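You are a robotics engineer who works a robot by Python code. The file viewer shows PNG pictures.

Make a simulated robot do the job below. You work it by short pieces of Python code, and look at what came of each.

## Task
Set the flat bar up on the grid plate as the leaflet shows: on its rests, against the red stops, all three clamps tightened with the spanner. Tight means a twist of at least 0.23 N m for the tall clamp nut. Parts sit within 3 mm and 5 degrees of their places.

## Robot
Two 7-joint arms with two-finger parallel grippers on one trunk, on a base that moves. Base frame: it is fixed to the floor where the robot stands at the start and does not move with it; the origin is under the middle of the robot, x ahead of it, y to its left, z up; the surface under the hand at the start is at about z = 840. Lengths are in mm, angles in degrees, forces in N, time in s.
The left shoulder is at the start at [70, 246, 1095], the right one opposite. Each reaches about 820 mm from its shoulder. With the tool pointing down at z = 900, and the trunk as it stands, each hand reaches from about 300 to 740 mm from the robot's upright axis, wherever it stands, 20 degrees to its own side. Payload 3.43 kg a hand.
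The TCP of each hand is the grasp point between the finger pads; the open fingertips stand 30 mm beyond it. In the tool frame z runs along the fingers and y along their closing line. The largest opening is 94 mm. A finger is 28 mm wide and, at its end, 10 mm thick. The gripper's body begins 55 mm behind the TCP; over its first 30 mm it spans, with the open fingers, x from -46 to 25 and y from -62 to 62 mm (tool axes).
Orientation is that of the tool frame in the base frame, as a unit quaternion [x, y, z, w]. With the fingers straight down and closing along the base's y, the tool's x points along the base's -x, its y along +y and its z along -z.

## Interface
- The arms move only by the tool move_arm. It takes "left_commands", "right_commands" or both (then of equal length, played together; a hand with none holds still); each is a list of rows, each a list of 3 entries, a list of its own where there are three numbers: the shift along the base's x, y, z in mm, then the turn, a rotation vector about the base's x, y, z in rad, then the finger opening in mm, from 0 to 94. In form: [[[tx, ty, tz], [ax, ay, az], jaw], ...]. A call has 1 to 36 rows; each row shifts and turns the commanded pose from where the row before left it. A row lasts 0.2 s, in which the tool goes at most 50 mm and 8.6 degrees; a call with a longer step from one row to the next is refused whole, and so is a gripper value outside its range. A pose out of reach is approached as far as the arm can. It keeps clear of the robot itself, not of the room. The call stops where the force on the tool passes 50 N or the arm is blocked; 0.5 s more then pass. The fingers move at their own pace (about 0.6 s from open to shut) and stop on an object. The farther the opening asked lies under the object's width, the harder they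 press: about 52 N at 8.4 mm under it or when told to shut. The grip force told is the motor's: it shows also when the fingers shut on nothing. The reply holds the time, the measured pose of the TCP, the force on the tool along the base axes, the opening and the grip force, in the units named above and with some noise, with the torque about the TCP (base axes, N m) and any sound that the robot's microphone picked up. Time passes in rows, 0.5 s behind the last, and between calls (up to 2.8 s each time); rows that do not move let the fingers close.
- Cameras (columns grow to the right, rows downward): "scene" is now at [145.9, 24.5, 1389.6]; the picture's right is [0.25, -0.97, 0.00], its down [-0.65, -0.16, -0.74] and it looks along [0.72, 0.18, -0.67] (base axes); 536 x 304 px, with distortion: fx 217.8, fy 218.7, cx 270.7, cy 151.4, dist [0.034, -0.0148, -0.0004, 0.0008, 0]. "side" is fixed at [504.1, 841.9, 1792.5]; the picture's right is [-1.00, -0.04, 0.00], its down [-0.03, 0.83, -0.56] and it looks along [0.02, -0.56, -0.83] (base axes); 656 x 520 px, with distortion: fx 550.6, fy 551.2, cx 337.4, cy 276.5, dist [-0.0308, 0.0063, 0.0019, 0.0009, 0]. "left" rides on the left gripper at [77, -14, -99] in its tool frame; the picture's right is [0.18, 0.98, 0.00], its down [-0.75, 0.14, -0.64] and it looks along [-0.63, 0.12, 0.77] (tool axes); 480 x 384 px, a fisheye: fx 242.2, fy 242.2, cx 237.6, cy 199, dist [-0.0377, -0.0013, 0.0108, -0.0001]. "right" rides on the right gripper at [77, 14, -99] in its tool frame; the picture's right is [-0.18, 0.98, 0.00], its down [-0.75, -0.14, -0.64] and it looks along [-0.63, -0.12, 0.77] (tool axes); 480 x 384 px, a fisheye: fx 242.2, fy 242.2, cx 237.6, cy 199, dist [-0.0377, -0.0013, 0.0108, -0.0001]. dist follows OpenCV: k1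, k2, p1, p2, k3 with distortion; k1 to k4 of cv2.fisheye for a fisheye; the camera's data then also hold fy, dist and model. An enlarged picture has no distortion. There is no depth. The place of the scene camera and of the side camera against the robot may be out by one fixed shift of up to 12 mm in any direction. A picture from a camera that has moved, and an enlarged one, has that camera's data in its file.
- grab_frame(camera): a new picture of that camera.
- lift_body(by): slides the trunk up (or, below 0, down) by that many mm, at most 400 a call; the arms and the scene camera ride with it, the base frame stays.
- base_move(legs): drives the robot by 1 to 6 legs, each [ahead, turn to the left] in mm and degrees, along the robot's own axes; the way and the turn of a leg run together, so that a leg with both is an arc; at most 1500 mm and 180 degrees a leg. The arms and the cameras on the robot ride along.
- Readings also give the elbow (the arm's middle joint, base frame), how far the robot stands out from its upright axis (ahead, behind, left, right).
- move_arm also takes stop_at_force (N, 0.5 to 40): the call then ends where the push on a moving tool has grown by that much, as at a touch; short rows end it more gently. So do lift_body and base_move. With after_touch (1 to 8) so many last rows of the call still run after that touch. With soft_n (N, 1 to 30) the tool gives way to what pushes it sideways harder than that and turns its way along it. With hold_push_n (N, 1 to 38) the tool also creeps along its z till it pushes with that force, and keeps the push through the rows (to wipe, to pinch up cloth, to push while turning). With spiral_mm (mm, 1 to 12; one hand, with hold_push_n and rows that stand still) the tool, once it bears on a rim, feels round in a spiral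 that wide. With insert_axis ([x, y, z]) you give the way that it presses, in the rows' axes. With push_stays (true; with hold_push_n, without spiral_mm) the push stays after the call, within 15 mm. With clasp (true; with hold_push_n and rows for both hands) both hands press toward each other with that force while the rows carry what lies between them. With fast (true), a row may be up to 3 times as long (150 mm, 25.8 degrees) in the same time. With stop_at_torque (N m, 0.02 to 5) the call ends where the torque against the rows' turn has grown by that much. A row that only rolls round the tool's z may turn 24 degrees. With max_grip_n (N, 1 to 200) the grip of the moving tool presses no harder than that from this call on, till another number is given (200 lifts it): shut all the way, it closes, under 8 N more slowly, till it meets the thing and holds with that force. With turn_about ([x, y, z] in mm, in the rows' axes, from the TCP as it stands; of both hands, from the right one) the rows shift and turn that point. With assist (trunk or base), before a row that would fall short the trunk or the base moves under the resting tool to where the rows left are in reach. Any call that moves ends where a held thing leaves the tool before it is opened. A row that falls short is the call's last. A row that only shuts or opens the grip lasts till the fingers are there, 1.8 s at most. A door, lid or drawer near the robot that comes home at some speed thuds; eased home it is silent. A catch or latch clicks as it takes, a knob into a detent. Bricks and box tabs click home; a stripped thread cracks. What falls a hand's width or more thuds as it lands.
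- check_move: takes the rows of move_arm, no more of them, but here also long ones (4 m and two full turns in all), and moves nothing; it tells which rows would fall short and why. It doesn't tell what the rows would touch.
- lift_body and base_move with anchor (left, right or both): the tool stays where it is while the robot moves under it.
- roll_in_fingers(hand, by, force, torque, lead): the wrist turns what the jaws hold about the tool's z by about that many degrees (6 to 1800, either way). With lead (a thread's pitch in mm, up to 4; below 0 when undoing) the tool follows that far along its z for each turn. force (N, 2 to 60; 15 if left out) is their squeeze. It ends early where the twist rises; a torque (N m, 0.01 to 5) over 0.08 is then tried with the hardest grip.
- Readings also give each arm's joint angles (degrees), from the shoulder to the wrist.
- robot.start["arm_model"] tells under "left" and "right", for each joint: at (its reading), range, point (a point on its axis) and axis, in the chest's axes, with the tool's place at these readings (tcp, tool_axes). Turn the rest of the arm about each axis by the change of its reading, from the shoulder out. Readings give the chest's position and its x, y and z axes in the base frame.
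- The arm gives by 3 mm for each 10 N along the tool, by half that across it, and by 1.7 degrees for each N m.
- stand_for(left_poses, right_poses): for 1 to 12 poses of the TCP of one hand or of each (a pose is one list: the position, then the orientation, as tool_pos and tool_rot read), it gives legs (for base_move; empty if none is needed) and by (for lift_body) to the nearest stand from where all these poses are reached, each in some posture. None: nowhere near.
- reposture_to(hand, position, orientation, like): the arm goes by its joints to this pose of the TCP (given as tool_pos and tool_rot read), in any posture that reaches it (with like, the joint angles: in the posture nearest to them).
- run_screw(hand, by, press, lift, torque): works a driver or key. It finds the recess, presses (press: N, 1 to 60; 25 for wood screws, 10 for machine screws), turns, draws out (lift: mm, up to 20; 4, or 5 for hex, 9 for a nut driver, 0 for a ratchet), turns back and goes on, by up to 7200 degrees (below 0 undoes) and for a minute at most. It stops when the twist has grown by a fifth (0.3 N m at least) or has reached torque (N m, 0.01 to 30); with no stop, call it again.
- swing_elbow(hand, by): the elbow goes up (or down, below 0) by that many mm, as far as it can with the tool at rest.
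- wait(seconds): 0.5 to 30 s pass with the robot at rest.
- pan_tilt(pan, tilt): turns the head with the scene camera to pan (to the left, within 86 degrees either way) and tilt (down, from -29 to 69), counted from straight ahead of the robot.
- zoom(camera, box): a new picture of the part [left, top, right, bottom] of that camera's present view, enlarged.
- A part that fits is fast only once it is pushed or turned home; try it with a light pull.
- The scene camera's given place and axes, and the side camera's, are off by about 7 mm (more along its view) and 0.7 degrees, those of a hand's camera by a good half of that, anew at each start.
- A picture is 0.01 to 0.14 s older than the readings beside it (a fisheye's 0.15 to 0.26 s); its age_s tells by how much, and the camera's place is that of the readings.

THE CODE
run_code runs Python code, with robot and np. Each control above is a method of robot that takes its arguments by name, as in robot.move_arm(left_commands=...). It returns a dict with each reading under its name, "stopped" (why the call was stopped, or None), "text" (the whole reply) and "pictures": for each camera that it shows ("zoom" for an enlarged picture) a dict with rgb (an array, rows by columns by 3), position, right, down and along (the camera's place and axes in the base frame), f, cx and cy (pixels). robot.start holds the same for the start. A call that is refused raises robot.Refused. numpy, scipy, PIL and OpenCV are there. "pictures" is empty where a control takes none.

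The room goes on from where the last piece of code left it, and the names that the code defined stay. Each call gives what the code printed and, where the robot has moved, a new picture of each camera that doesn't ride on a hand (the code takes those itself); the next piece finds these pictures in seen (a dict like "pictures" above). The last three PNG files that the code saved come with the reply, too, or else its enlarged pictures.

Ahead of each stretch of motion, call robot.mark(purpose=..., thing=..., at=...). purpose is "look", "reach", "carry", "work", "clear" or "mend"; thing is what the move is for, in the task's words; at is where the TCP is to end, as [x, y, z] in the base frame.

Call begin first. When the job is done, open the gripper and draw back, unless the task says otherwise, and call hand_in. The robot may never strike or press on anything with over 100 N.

Request:
begin()

```text
The code runs in /workdir/runs/start0.
time: 0.0
left_tool_pos: [335.1, 480.9, 1213.1]
left_tool_rot: [0.0, 1.0, 0.0, 0.0]
left_ft_force: [0.0, 0.2, 0.2]
left_ft_torque: [0.01, -0.01, 0.0]
left_finger_gap: 93.9
left_grip_force: 0.2
left_joint angles: [169.6, -11.8, -55.9, 94.1, 50.4, -109.2, -20.3]
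left_elbow: [138.3, 210.7, 1375.5]
right_tool_pos: [486.4, 45.3, 1173.4]
right_tool_rot: [0.0, 1.0, 0.001, 0.0]
right_ft_force: [-0.3, 0.3, -0.4]
right_ft_torque: [0.01, -0.01, 0.05]
right_finger_gap: 93.6
right_grip_force: 0.1
right_joint angles: [150.4, -12.4, 39.5, 58.0, 26.6, -111.5, 76.1]
right_elbow: [228.4, -166.4, 1324.0]
trunk travel left (down, up): [-675.0, 165.0]
robot x, y, heading: [-1.8, 1.3, -0.2]
stands out: [541.0, 272.0, 544.0, 311.0]
chest position: [0.0, -0.6, 1094.3]
chest axes: [[1.0, 0.0, -0.0001], [0.0, 1.0, -0.0002], [0.0001, 0.0002, 1.0]]
head pan, tilt: [14.2, 41.8]
at 0 s; pictures: scene, side
```

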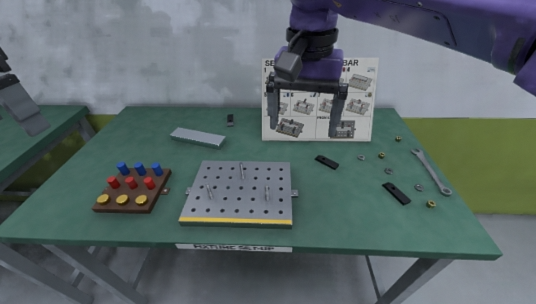

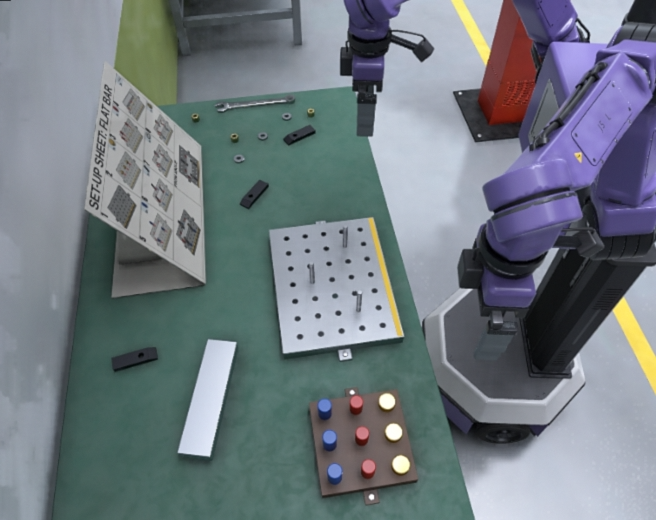

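```python
import numpy as np
from PIL import Image
print(robot.start.keys())
print(robot.start["arm_model"])
r=robot.zoom(camera="side", box=[75,55,215,295])
Image.fromarray(r["pictures"]["zoom"]["rgb"]).save("a.png")
print({k:v for k,v in r["pictures"]["zoom"].items() if k!="rgb"}, r["pictures"]["zoom"]["rgb"].shape)
r=robot.zoom(camera="scene", box=[255,50,385,150])
Image.fromarray(r["pictures"]["zoom"]["rgb"]).save("b.png")
print(r["text"])
```

```text
dict_keys(['stopped', 'text', 'time', 'left_tool_pos', 'left_tool_rot', 'left_ft_force', 'left_ft_torque', 'left_finger_gap', 'left_grip_force', 'left_joint angles', 'left_elbow', 'right_tool_pos', 'right_tool_rot', 'right_ft_force', 'right_ft_torque', 'right_finger_gap', 'right_grip_force', 'right_joint angles', 'right_elbow', 'trunk travel left (down, up)', 'robot x, y, heading', 'stands out', 'chest position', 'chest axes', 'head pan, tilt', 'pictures', 'arm_model'])
{'left': {'at': [169.6, -11.85, -55.89, 94.11, 50.37, -109.19, -20.27], 'range': [[-66.0, 170.0], [-23.0, 147.0], [-147.0, 147.0], [2.0, 144.0], [-164.0, 164.0], [-164.0, 164.0], [-172.0, 172.0]], 'point': [[69.9, 176.9, 0.1], [69.9, 246.1, 0.1], [85.2, 228.3, 83.7], [138.3, 210.7, 280.8], [205.5, 294.4, 309.1], [334.7, 481.6, 308.4], [334.7, 481.6, 253.4]], 'axis': [[0.0, -1.0, -0.0002], [-0.9836, 0.0, 0.1804], [-0.1766, 0.2054, -0.9626], [-0.7937, 0.5487, 0.2627], [-0.568, -0.823, 0.0031], [0.2996, -0.8126, 0.4999], [-0.0004, -0.0004, 1.0]], 'slides': [False, False, False, False, False, False, False], 'tcp': [334.8, 481.7, 118.4], 'tool_axes': [[-1.0, 0.0002, -0.0004], [0.0002, 1.0, 0.0004], [0.0004, 0.0004, -1.0]]}, 'right': {'at': [150.4, -12.44, 39.45, 58.03, 26.55, -111.49, 76.14], 'range': [[-66.0, 170.0], [-23.0, 147.0], [-147.0, 147.0], [2.0, 144.0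], [-164.0, 164.0], [-164.0, 164.0], [-172.0, 172.0]], 'point': [[69.9, -177.2, 0.1], [69.9, -246.4, 0.0], [111.8, -227.8, 73.8], [227.4, -165.7, 231.1], [312.2, -101.5, 263.0], [486.8, 44.1, 268.7], [486.8, 44.2, 213.7]], 'axis': [[0.0, -1.0, -0.0002], [0.8696, 0.0001, -0.4938], [0.4822, 0.2152, 0.8492], [-0.6347, 0.754, 0.1693], [0.7676, 0.6404, 0.0252], [0.8409, -0.2072, -0.4999], [0.0004, 0.0005, -1.0]], 'slides': [False, False, False, False, False, False, False], 'tcp': [486.9, 44.2, 78.7], 'tool_axes': [[-1.0, 0.0, -0.0004], [0.0, 1.0, 0.0005], [0.0004, 0.0005, -1.0]]}}
{'position': array([ 504.1,  841.9, 1792.5]), 'right': array([-0.9991, -0.0415,  0.    ]), 'down': array([-0.0344,  0.8276, -0.5602]), 'along': array([ 0.0232, -0.5597, -0.8284]), 'f': 1179.2, 'cx': 744.4, 'cy': 481.3, 'age_s': 0.051} (521, 656, 3)
3.10 times; it has an f, cx and cy of its own
at 0 s; pictures: a.png, b.png
```

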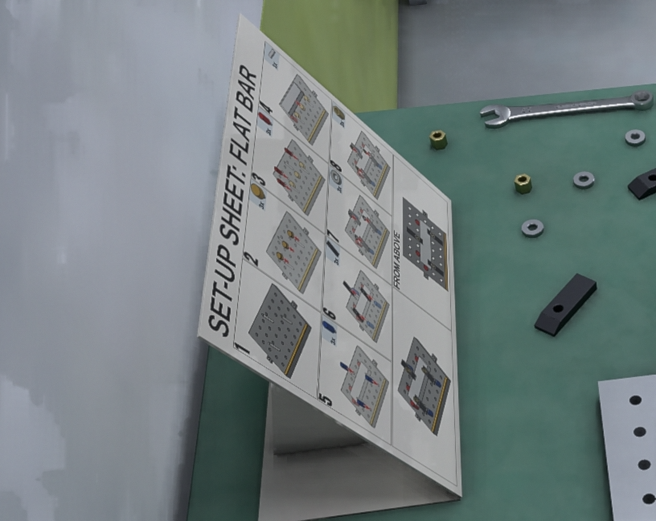

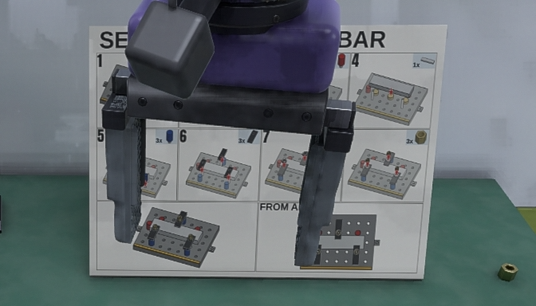

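```python
r=robot.grab_frame(camera="right")
Image.fromarray(r["pictures"]["right"]["rgb"]).save("a.png")
print({k:v for k,v in r["pictures"]["right"].items() if k!="rgb"})
r=robot.grab_frame(camera="left")
Image.fromarray(r["pictures"]["left"]["rgb"]).save("b.png")
print({k:v for k,v in r["pictures"]["left"].items() if k!="rgb"})
for c in robot.start["pictures"]:
    print(c,{k:v for k,v in robot.start["pictures"][c].items() if k!="rgb"})
```

```text
{'position': array([ 408.4,   58.7, 1272. ]), 'right': array([1.836e-01, 9.830e-01, 5.000e-04]), 'down': array([ 0.7537, -0.141 ,  0.642 ]), 'along': array([ 0.6312, -0.1175, -0.7667]), 'f': 242.2, 'cx': 237.6, 'cy': 199.0, 'fy': 242.2, 'dist': array([-0.0377, -0.0013,  0.0108, -0.0001]), 'model': 'fisheye', 'age_s': 0.217}
{'position': array([ 256. ,  468. , 1312.4]), 'right': array([-1.842e-01,  9.829e-01,  3.000e-04]), 'down': array([0.7537, 0.141 , 0.6419]), 'along': array([ 0.6309,  0.1185, -0.7668]), 'f': 242.2, 'cx': 237.6, 'cy': 199.0, 'fy': 242.2, 'dist': array([-0.0377, -0.0013,  0.0108, -0.0001]), 'model': 'fisheye', 'age_s': 0.191}
scene {'position': array([ 145.9,   24.5, 1389.6]), 'right': array([ 2.458e-01, -9.693e-01,  1.000e-04]), 'down': array([-0.6466, -0.1641, -0.745 ]), 'along': array([ 0.7222,  0.1831, -0.6671]), 'f': 217.8, 'cx': 270.7, 'cy': 151.4, 'fy': 218.7, 'dist': array([ 0.034 , -0.0148, -0.0004,  0.0008,  0.    ]), 'model': 'radial', 'age_s': 0.036}
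right {'position': array([ 408.4,   58.7, 1272. ]), 'right': array([1.836e-01, 9.830e-01, 5.000e-04]), 'down': array([ 0.7537, -0.141 ,  0.642 ]), 'along': array([ 0.6312, -0.1175, -0.7667]), 'f': 242.2, 'cx': 237.6, 'cy': 199.0, 'fy': 242.2, 'dist': array([-0.0377, -0.0013,  0.0108, -0.0001]), 'model': 'fisheye', 'age_s': 0.217}
left {'position': array([ 256. ,  468. , 1312.4]), 'right': array([-1.842e-01,  9.829e-01,  3.000e-04]), 'down': array([0.7537, 0.141 , 0.6419]), 'along': array([ 0.6309,  0.1185, -0.7668]), 'f': 242.2, 'cx': 237.6, 'cy': 199.0, 'fy': 242.2, 'dist': array([-0.0377, -0.0013,  0.0108, -0.0001]), 'model': 'fisheye', 'age_s': 0.191}
side {'position': array([ 504.1,  841.9, 1792.5]), 'right': array([-0.9991, -0.0415,  0.    ]), 'down': array([-0.0344,  0.8276, -0.5602]), 'along': array([ 0.0232, -0.5597, -0.8284]), 'f': 550.6, 'cx': 337.4, 'cy': 276.5, 'fy': 551.2, 'dist': array([-0.0308,  0.0063,  0.0019,  0.0009,  0.    ]), 'model': 'radial', 'age_s': 0.051}
at 0 s; pictures: a.png, b.png
```

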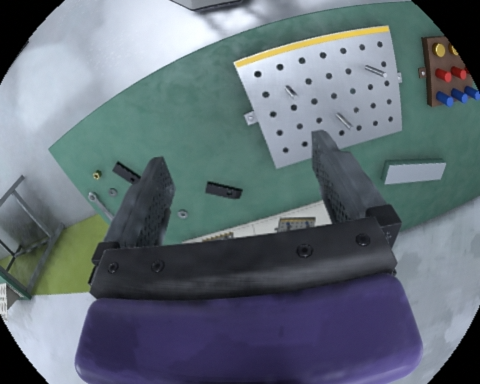

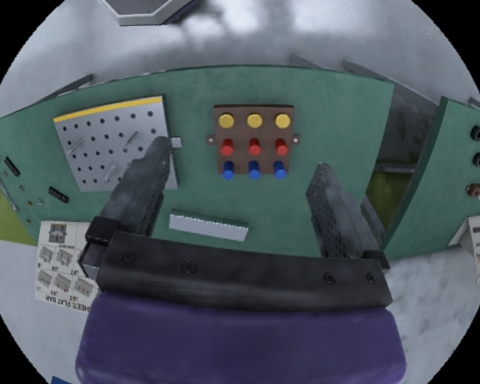

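```python
import cv2
def cam(p): return {k:v for k,v in p.items() if k!="rgb"}
def ray(p,u,v):
    if 'dist' in p and p.get('model')=='fisheye':
        K=np.array([[p['f'],0,p['cx']],[0,p.get('fy',p['f']),p['cy']],[0,0,1.]])
        x,y=cv2.fisheye.undistortPoints(np.array([[[u,v]]],float),K,np.array(p['dist'],float))[0,0]
    elif 'dist' in p:
        K=np.array([[p['f'],0,p['cx']],[0,p.get('fy',p['f']),p['cy']],[0,0,1.]])
        x,y=cv2.undistortPoints(np.array([[[u,v]]],float),K,np.array(p['dist'],float))[0,0]
    else:
        x=(u-p['cx'])/p['f']; y=(v-p['cy'])/p.get('fy',p['f'])
    d=np.array(p['along'])+x*np.array(p['right'])+y*np.array(p['down'])
    return np.array(p['position'],float), d/np.linalg.norm(d)
def onz(p,u,v,z):
    o,d=ray(p,u,v); return o+d*(z-o[2])/d[2]
def proj(p,X):
    X=np.atleast_2d(np.array(X,float))-np.array(p['position'])
    c=np.stack([X@np.array(p['right']),X@np.array(p['down']),X@np.array(p['along'])],1)
    K=np.array([[p['f'],0,p['cx']],[0,p.get('fy',p['f']),p['cy']],[0,0,1.]])
    if 'dist' in p and p.get('model')=='fisheye':
        return cv2.fisheye.projectPoints(c[None],np.zeros(3),np.zeros(3),K,np.array(p['dist'],float))[0][0]
    D=np.array(p['dist'],float) if 'dist' in p else np.zeros(5)
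    return cv2.projectPoints(c,np.zeros(3),np.zeros(3),K,D)[0][:,0]
def tri(obs):
    A=np.zeros((3,3));b=np.zeros(3)
    for p,u,v in obs:
        o,d=ray(p,u,v);M=np.eye(3)-np.outer(d,d);A+=M;b+=M@o
    X=np.linalg.solve(A,b)
    return X,[round(float(np.linalg.norm(np.cross(X-ray(p,u,v)[0],ray(p,u,v)[1]))),1) for p,u,v in obs]
def Z(camera,box):
    return robot.zoom(camera=camera,box=[int(b) for b in box])["pictures"]["zoom"]
def save(a,n): Image.fromarray(a if isinstance(a,np.ndarray) else a['rgb']).save(n)
z0=Z("side",[75,55,215,295])
src=np.float32([[198,339],[240,15],[452,202],[461,497]])
W,H=1400,1050
Hm=cv2.getPerspectiveTransform(np.float32([[0,0],[W,0],[W,H],[0,H]]),src)
# mosaic from 6x zooms
out=np.zeros((H,W,3),np.uint8)
gx,gy=np.meshgrid(np.arange(W),np.arange(H))
P=cv2.perspectiveTransform(np.stack([gx,gy],-1).reshape(-1,1,2).astype(np.float32),Hm).reshape(H,W,2)
xn=(P[...,0]-z0['cx'])/z0['f']; yn=(P[...,1]-z0['cy'])/z0['f']
for bx in [75,130]:
  for by in [55,110,165,215]:
    z=Z("side",[bx,by,bx+100,by+80])
    mx=(xn*z['f']+z['cx']).astype(np.float32); my=(yn*z['f']+z['cy']).astype(np.float32)
    m=(mx>2)&(my>2)&(mx<z['rgb'].shape[1]-3)&(my<z['rgb'].shape[0]-3)
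    im=cv2.remap(z['rgb'],mx,my,cv2.INTER_CUBIC)
    out[m]=im[m]
save(out,"a.png")
```

```text
at 0 s; pictures: a.png
```

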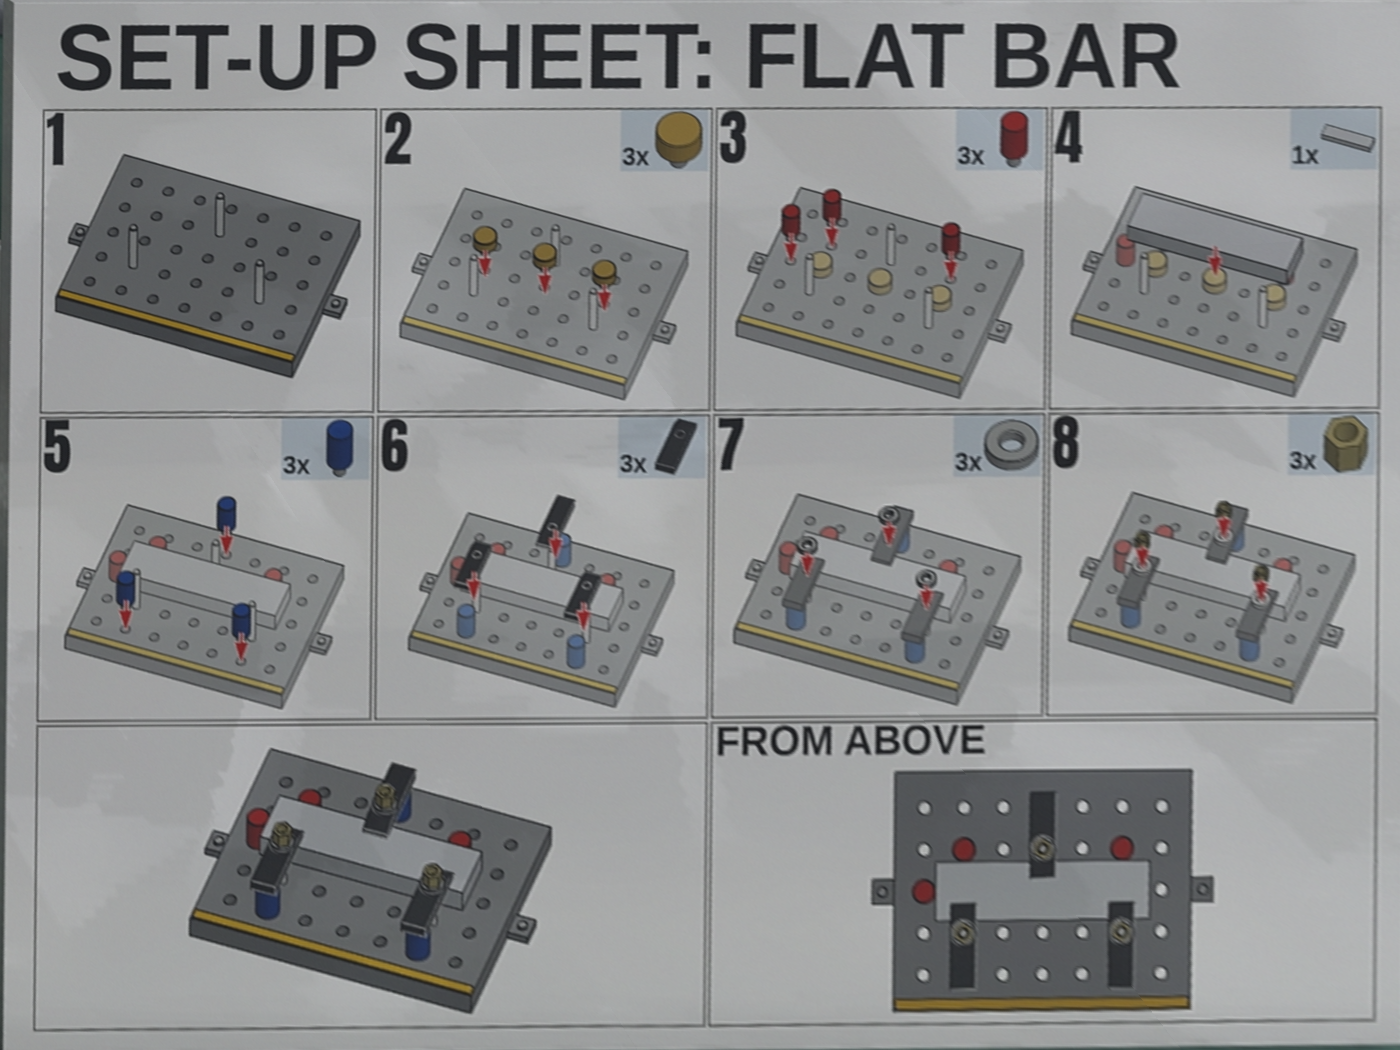

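```python
LEAF=out.copy()
save(cv2.resize(LEAF[105:415,375:1050],None,fx=2.2,fy=2.2,interpolation=cv2.INTER_CUBIC),"a.png")
save(cv2.resize(LEAF[720:1030,150:1250],None,fx=1.6,fy=1.6,interpolation=cv2.INTER_CUBIC),"b.png")
save(cv2.resize(LEAF[412:720,35:715],None,fx=2.2,fy=2.2,interpolation=cv2.INTER_CUBIC),"c.png")
```

```text
at 0 s; pictures: a.png, b.png, c.png
```

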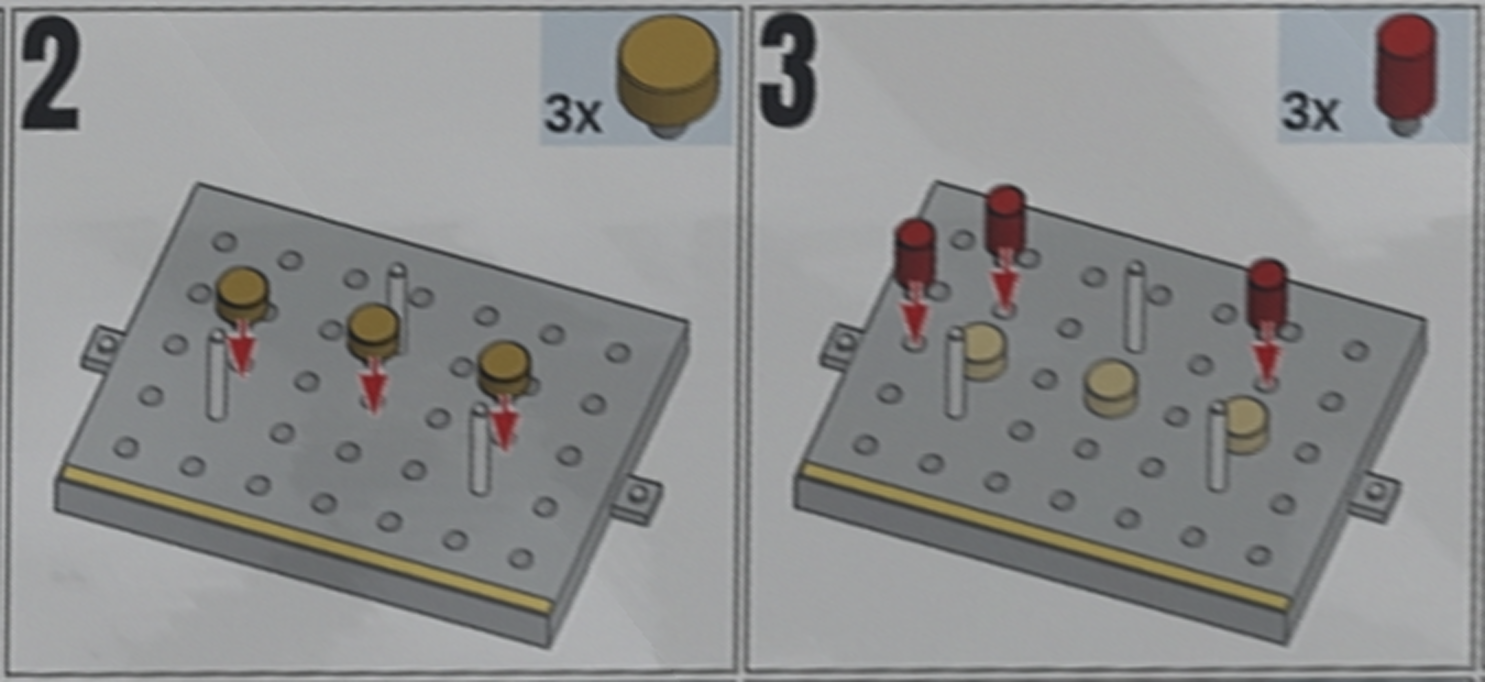

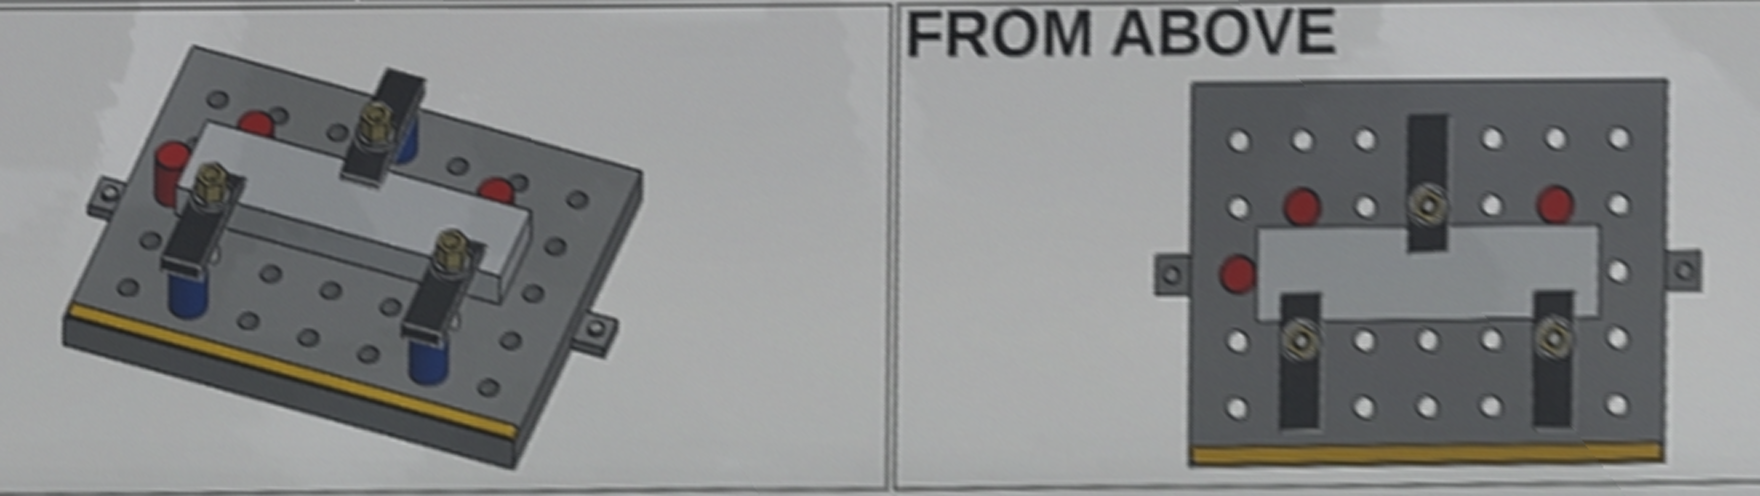

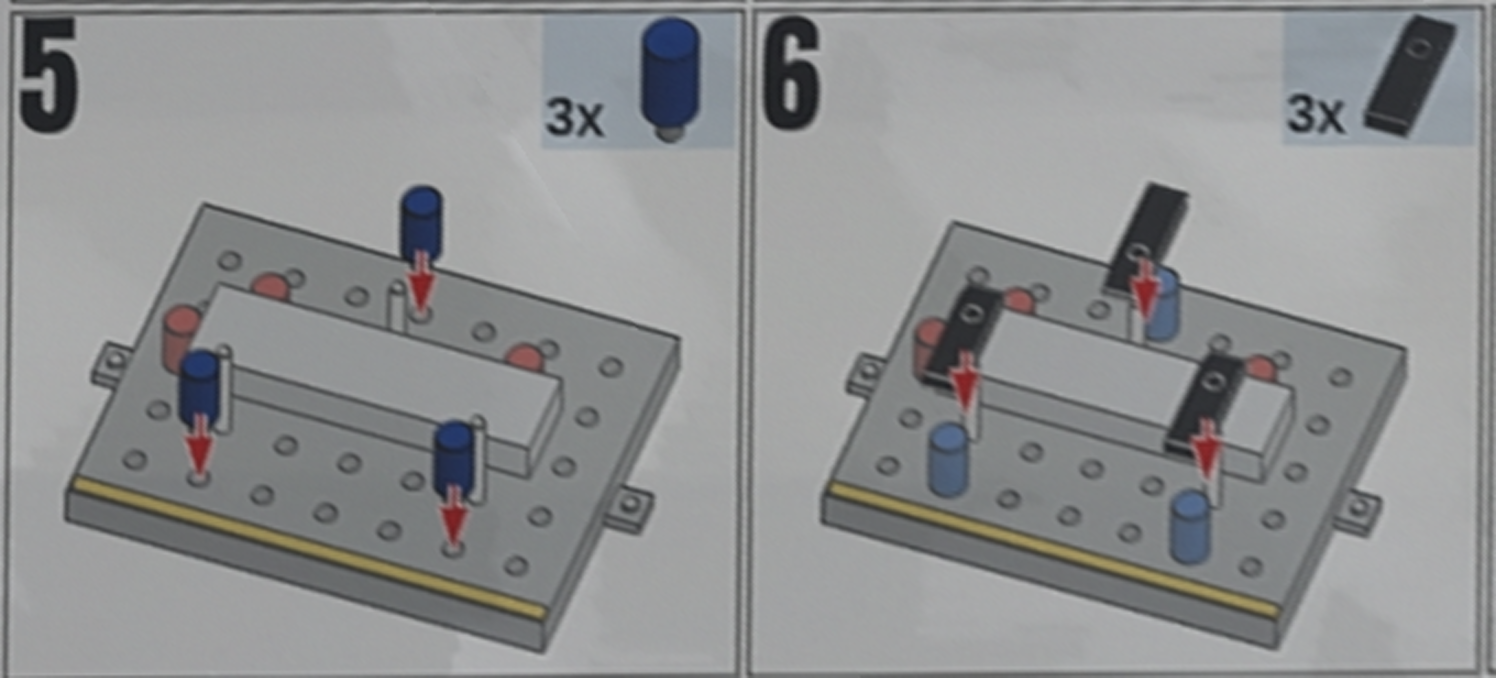

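```python
S_plate=Z("side",[245,210,435,365]); save(S_plate,"a.png")
S_tray=Z("side",[290,380,440,510]); save(S_tray,"b.png")
S_parts=Z("side",[180,85,340,215]); save(S_parts,"c.png")
```

```text
at 0 s; pictures: a.png, b.png, c.png
```

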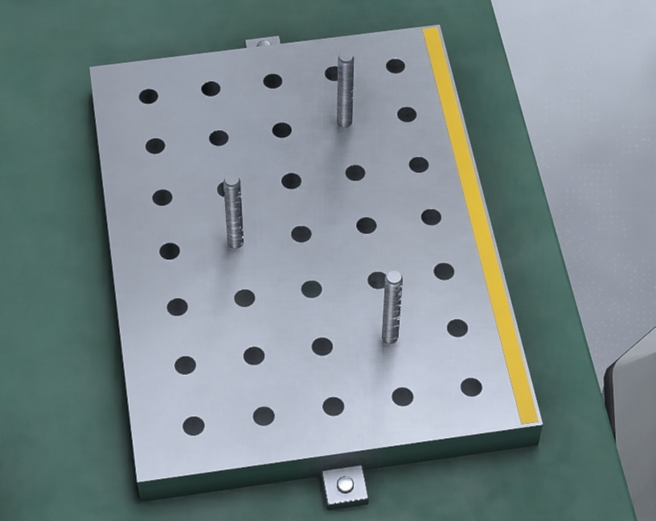

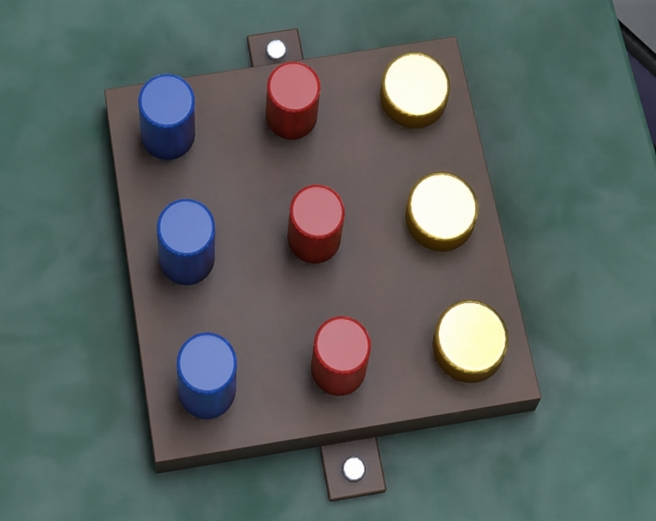

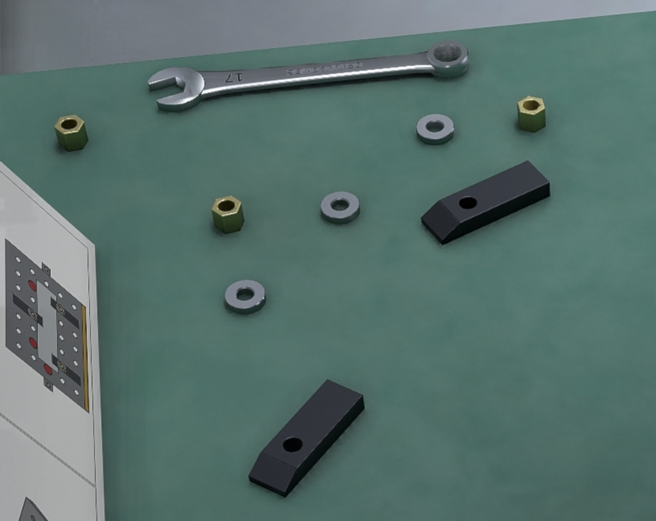

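```python
C_plate=Z("scene",[170,150,310,235]); save(C_plate,"a.png")
R_plate=Z("right",[228,15,412,175]); save(R_plate,"b.png")
L_plate=Z("left",[45,85,190,200]); save(L_plate,"c.png")
for p in (C_plate,R_plate,L_plate): print(cam(p),p['rgb'].shape)
```

```text
{'position': array([ 145.9,   24.5, 1389.6]), 'right': array([ 2.458e-01, -9.693e-01,  1.000e-04]), 'down': array([-0.6466, -0.1641, -0.745 ]), 'along': array([ 0.7222,  0.1831, -0.6671]), 'f': 791.8, 'cx': 378.7, 'cy': 4.9, 'age_s': 0.036} (306, 536, 3)
{'position': array([ 408.4,   58.7, 1272. ]), 'right': array([1.836e-01, 9.830e-01, 5.000e-04]), 'down': array([ 0.7537, -0.141 ,  0.642 ]), 'along': array([ 0.6312, -0.1175, -0.7667]), 'f': 360.5, 'cx': 18.4, 'cy': 501.2, 'age_s': 0.217} (480, 480, 3)
{'position': array([ 256. ,  468. , 1312.4]), 'right': array([-1.842e-01,  9.829e-01,  3.000e-04]), 'down': array([0.7537, 0.141 , 0.6419]), 'along': array([ 0.6309,  0.1185, -0.7668]), 'f': 478.2, 'cx': 575.3, 'cy': 408.7, 'age_s': 0.191} (480, 480, 3)
at 0 s; pictures: a.png, b.png, c.png
```

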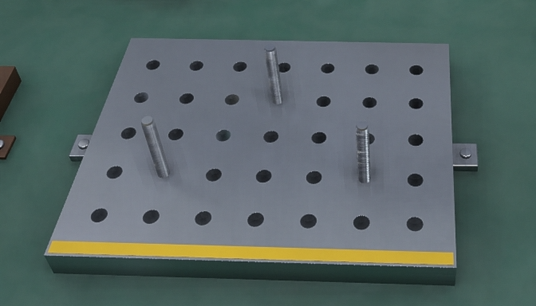

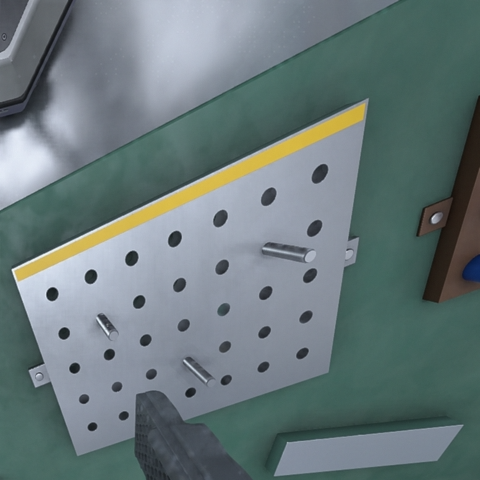

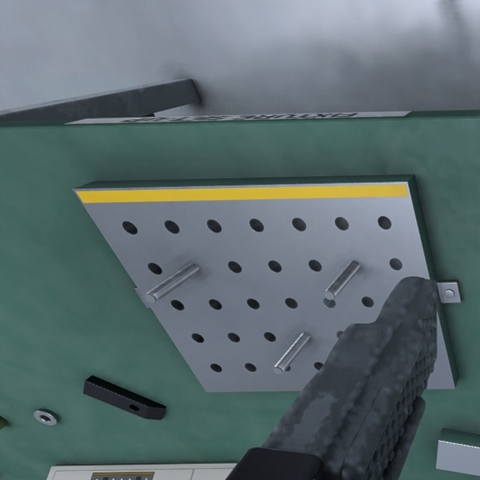

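```python
from scipy.optimize import least_squares
from scipy.spatial.transform import Rotation as Rot
from scipy import ndimage as ndi
def blob(p,u,v,rad=14,dark=True):
    g=cv2.cvtColor(p['rgb'],cv2.COLOR_RGB2GRAY).astype(float)
    u0,v0=int(round(u)),int(round(v))
    w=g[max(v0-rad,0):v0+rad+1,max(u0-rad,0):u0+rad+1]
    if not dark: w=255-w
    bg=np.median(np.r_[w[0],w[-1],w[:,0],w[:,-1]]); fg=np.median(w[rad-2:rad+3,rad-2:rad+3])
    m=w<(bg+fg)/2
    lab,n=ndi.label(m); l=lab[rad,rad]
    if l==0: return None
    m=ndi.binary_fill_holes(lab==l)
    if m[0].any() or m[-1].any() or m[:,0].any() or m[:,-1].any(): return None
    md=ndi.binary_dilation(m,iterations=1); me=ndi.binary_erosion(m)
    a=np.clip((bg-w)/(bg-fg),0,1)*md; a[me]=1
    yy,xx=np.mgrid[:w.shape[0],:w.shape[1]]
    return (a*xx).sum()/a.sum()+u0-rad,(a*yy).sum()/a.sum()+v0-rad,a.sum()
seeds={'side':(S_plate,{(0,0):(471,387),(6,0):(395,66),(6,4):(148,96),(0,4):(193,426)},16),
'scene':(C_plate,{(0,0):(98,215),(6,0):(415,223),(6,4):(416,70),(0,4):(152,65)},13),
'right':(R_plate,{(0,0):(320,173),(6,0):(52,294),(6,4):(92,427),(0,4):(302,353)},13),
'left':(L_plate,{(0,0):(384,222),(6,0):(130,228),(6,4):(216,367),(1,2):(367,302)},12)}
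HO={}
for n,(p,s,rad) in seeds.items():
    Hh=cv2.getPerspectiveTransform(np.float32(list(s.keys())),np.float32(list(s.values())))
    o={}
    for c in range(7):
        for r_ in range(5):
            if (c,r_) in [(1,1),(5,1),(3,3)]: continue
            uv=cv2.perspectiveTransform(np.float32([[[c,r_]]]),Hh)[0,0]
            b=blob(p,*uv,rad=rad)
            if b and np.hypot(b[0]-uv[0],b[1]-uv[1])<2: o[(c,r_)]=b
    k=list(o); Hh,inl=cv2.findHomography(np.float32(k),np.float32([o[i][:2] for i in k]),cv2.RANSAC,0.6)
    o={i:o[i] for i,m in zip(k,inl[:,0]) if m}
    HO[n]=o
    k=list(o)
    e=cv2.perspectiveTransform(np.float32([k]),Hh)[0]-np.float32([o[i][:2] for i in k])
    print(n,len(o),np.abs(e).max(),e.std())
for key in [(0,0),(6,0),(6,4),(3,0),(4,2),(0,1)]:
    print(key,tri([(seeds[n][0],*HO[n][key][:2]) for n in seeds if key in HO[n]]))
for n in seeds:
    k=list(HO[n]); X=np.array([onz(seeds[n][0],*HO[n][i][:2],860) for i in k])
    A=np.c_[np.array(k)-[3,2],np.ones(len(k))]
    M=np.linalg.lstsq(A,X[:,:2],rcond=None)[0]; print(n,M.round(2).tolist(),np.linalg.norm(M[:2],axis=1))
```

```text
side 29 0.05621338 0.021226197
scene 31 0.28877258 0.06651873
right 31 0.0690918 0.028472558
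left 23 0.54574585 0.08813422
(0, 0) (array([437.8348787 , 319.68014857, 854.04692088]), [1.5, 5.9, 3.3, 3.1])
(6, 0) (array([487.79139022,  81.11559677, 853.3428679 ]), [1.5, 1.6, 2.2, 2.9])
(6, 4) (array([646.19156256, 114.10856371, 854.46873222]), [1.8, 1.7, 3.2, 2.6])
(3, 0) (array([462.73945833, 200.64607136, 853.92069967]), [0.9, 4.0, 2.7, 2.9])
(4, 2) (array([550.36063273, 177.26472394, 854.21430618]), [1.2, 2.9, 3.0, 2.6])
(0, 1) (array([477.5177971 , 327.80850104, 854.24642188]), [1.6, 5.7, 3.4, 3.0])
side [[7.96, -39.1], [39.31, 7.87], [541.12, 219.7]] [39.90514034 40.09365357]
scene [[8.82, -39.64], [39.55, 8.19], [535.27, 217.37]] [40.61304159 40.38549064]
right [[7.99, -38.98], [39.1, 7.89], [540.55, 211.47]] [39.79061441 39.88550798]
left [[8.06, -39.07], [39.07, 8.29], [541.31, 220.61]] [39.89321944 39.93990049]
at 0 s; pictures: none, as the robot has not moved
```

```python
def corr(p,d):
    # d: 3 shift (camera axes), 3 rotation (camera axes, deg)
    R=np.stack([p['right'],p['down'],p['along']],1).astype(float)
    U,_,Vt=np.linalg.svd(R); R=U@Vt
    q=dict(p); q['position']=np.array(p['position'])+R@d[:3]
    R2=R@Rot.from_rotvec(np.radians(d[3:6])).as_matrix()
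    q['right'],q['down'],q['along']=R2[:,0],R2[:,1],R2[:,2]
    return q
def hole_xyz(pl,c,r,dz=0):
    a=np.radians(pl[3]); ev=np.array([np.cos(a),np.sin(a),0]); eu=np.array([np.sin(a),-np.cos(a),0])
    return np.array([pl[0],pl[1],pl[2]+dz])+40*(c-3)*eu+40*(r-2)*ev
names=['side','scene','right','left']
def res(x):
    pl=x[:4]; out=[]
    for i,n in enumerate(names):
        d=x[4+6*i:10+6*i]; q=corr(seeds[n][0],d); k=list(HO[n])
        out.append(((proj(q,[hole_xyz(pl,*j) for j in k])-np.array([HO[n][j][:2] for j in k]))/0.25).ravel())
        s=(6,0.5) if i<2 else (2.5,0.25)
        out.append(d[:3]/s[0]); out.append(d[3:]/s[1])
    return np.concatenate(out)
sol=least_squares(res,np.r_[541,217,860,11.5,np.zeros(24)])
PL=sol.x[:4]; CD={n:sol.x[4+6*i:10+6*i] for i,n in enumerate(names)}
print(PL, np.sqrt(np.diag(np.linalg.inv(sol.jac.T@sol.jac)))[:4], np.std(sol.fun))
for n in names: print(n,CD[n].round(2))
sp=corr(S_parts,CD['side'])
for n,(u,v,z) in dict(nutA=(70,123,855),nutB=(227,205,855),nutC=(531,105,855),wA=(245,293,844),wB=(340,204,844),wC=(435,126,844),clA=(292,444,852),clB=(467,203,852),ring=(449,53,848),jaw=(170,86,845)).items():
    print(n,onz(sp,u,v,z).round(1))
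S0=corr(robot.start['pictures']['side'],CD['side'])
for n,(u,v,z) in dict(clC=(134,357,850),bar1=(208,339,860),bar2=(237,342,860),bar3=(210,457,860),bar4=(178,452,860),tray=(363,433,880),e1=(352,87,840),e2=(474,519,840),e3=(163,105,840),lf1=(206,284,840),lf2=(201,146,840),lf3=(112,297,840)).items():
    print(n,onz(S0,u,v,z).round(1))
S_bar=Z("side",[95,325,255,470]); save(S_bar,"a.png")
C_parts=Z("scene",[305,125,465,215]); save(C_parts,"b.png")
C_tray=Z("scene",[85,105,245,215]); save(C_tray,"c.png")
```

```text
[540.30861698 216.37033805 862.65025018  11.54569547] [1.69937716 1.75194581 1.68755002 0.145851  ] 0.362191398276335
side [-0.46  4.76  2.59  0.46  0.07 -0.14]
scene [ 6.01  5.86 13.15  0.66 -0.33  0.82]
right [ 1.37  2.06 -2.37  0.15  0.35  0.13]
left [-0.69 -1.38 -1.12 -0.18 -0.39 -0.  ]
nutA [ 919.7 -285.9  855. ]
nutB [ 806.  -212.5  855. ]
nutC [ 621.5 -317.6  855. ]
wA [ 786.6 -145.9  844. ]
wB [ 737.8 -229.2  844. ]
wC [ 684.5 -307.3  844. ]
clA [739.  -14.8 852. ]
clB [ 655.7 -224.7  852. ]
ring [ 681.4 -377.4  848. ]
jaw [ 864.7 -338.4  845. ]
clC [905.1 400.4 850. ]
bar1 [769.  361.3 860. ]
bar2 [712.9 365.2 860. ]
bar3 [727.  581.9 860. ]
bar4 [782.4 576.2 860. ]
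tray [472.6 536.2 880. ]
e1 [ 517.2 -441.6  840. ]
e2 [290.  656.1 840. ]
e3 [1021.5 -344.   840. ]
lf1 [801.4 223.8 840. ]
lf2 [ 889.1 -188.7  840. ]
lf3 [988.9 263.9 840. ]
at 0 s; pictures: a.png, b.png, c.png
```

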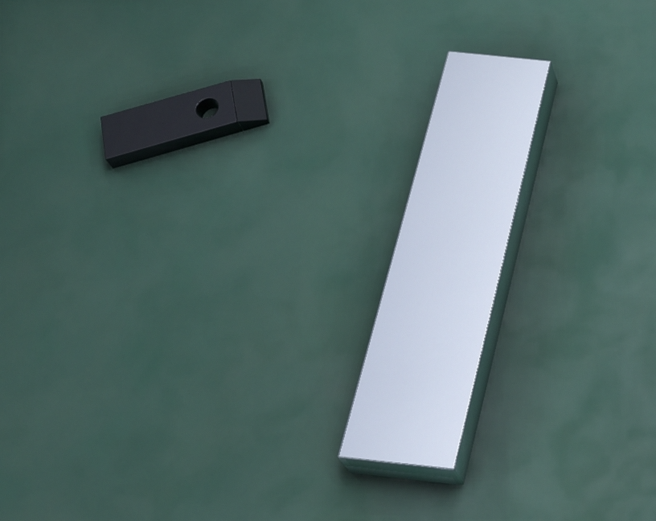

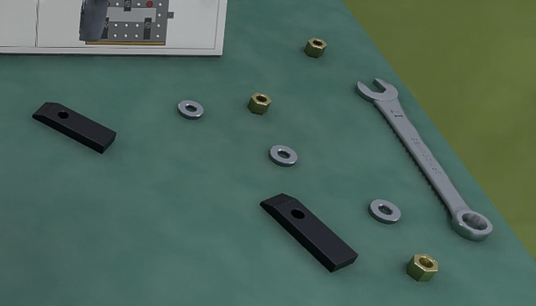

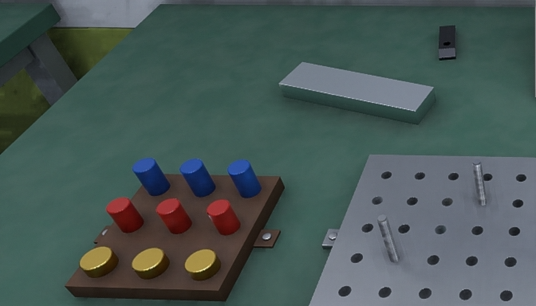

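```python
def up(p,k=2): return cv2.resize(p['rgb'],None,fx=k,fy=k,interpolation=cv2.INTER_CUBIC)
C_tray=Z("scene",[88,155,178,215]); save(up(C_tray),"a.png")
L_tray=Z("left",[204,92,304,192]); save(up(L_tray),"b.png")
save(up(S_tray),"c.png")
```

```text
at 0 s; pictures: a.png, b.png, c.png
```

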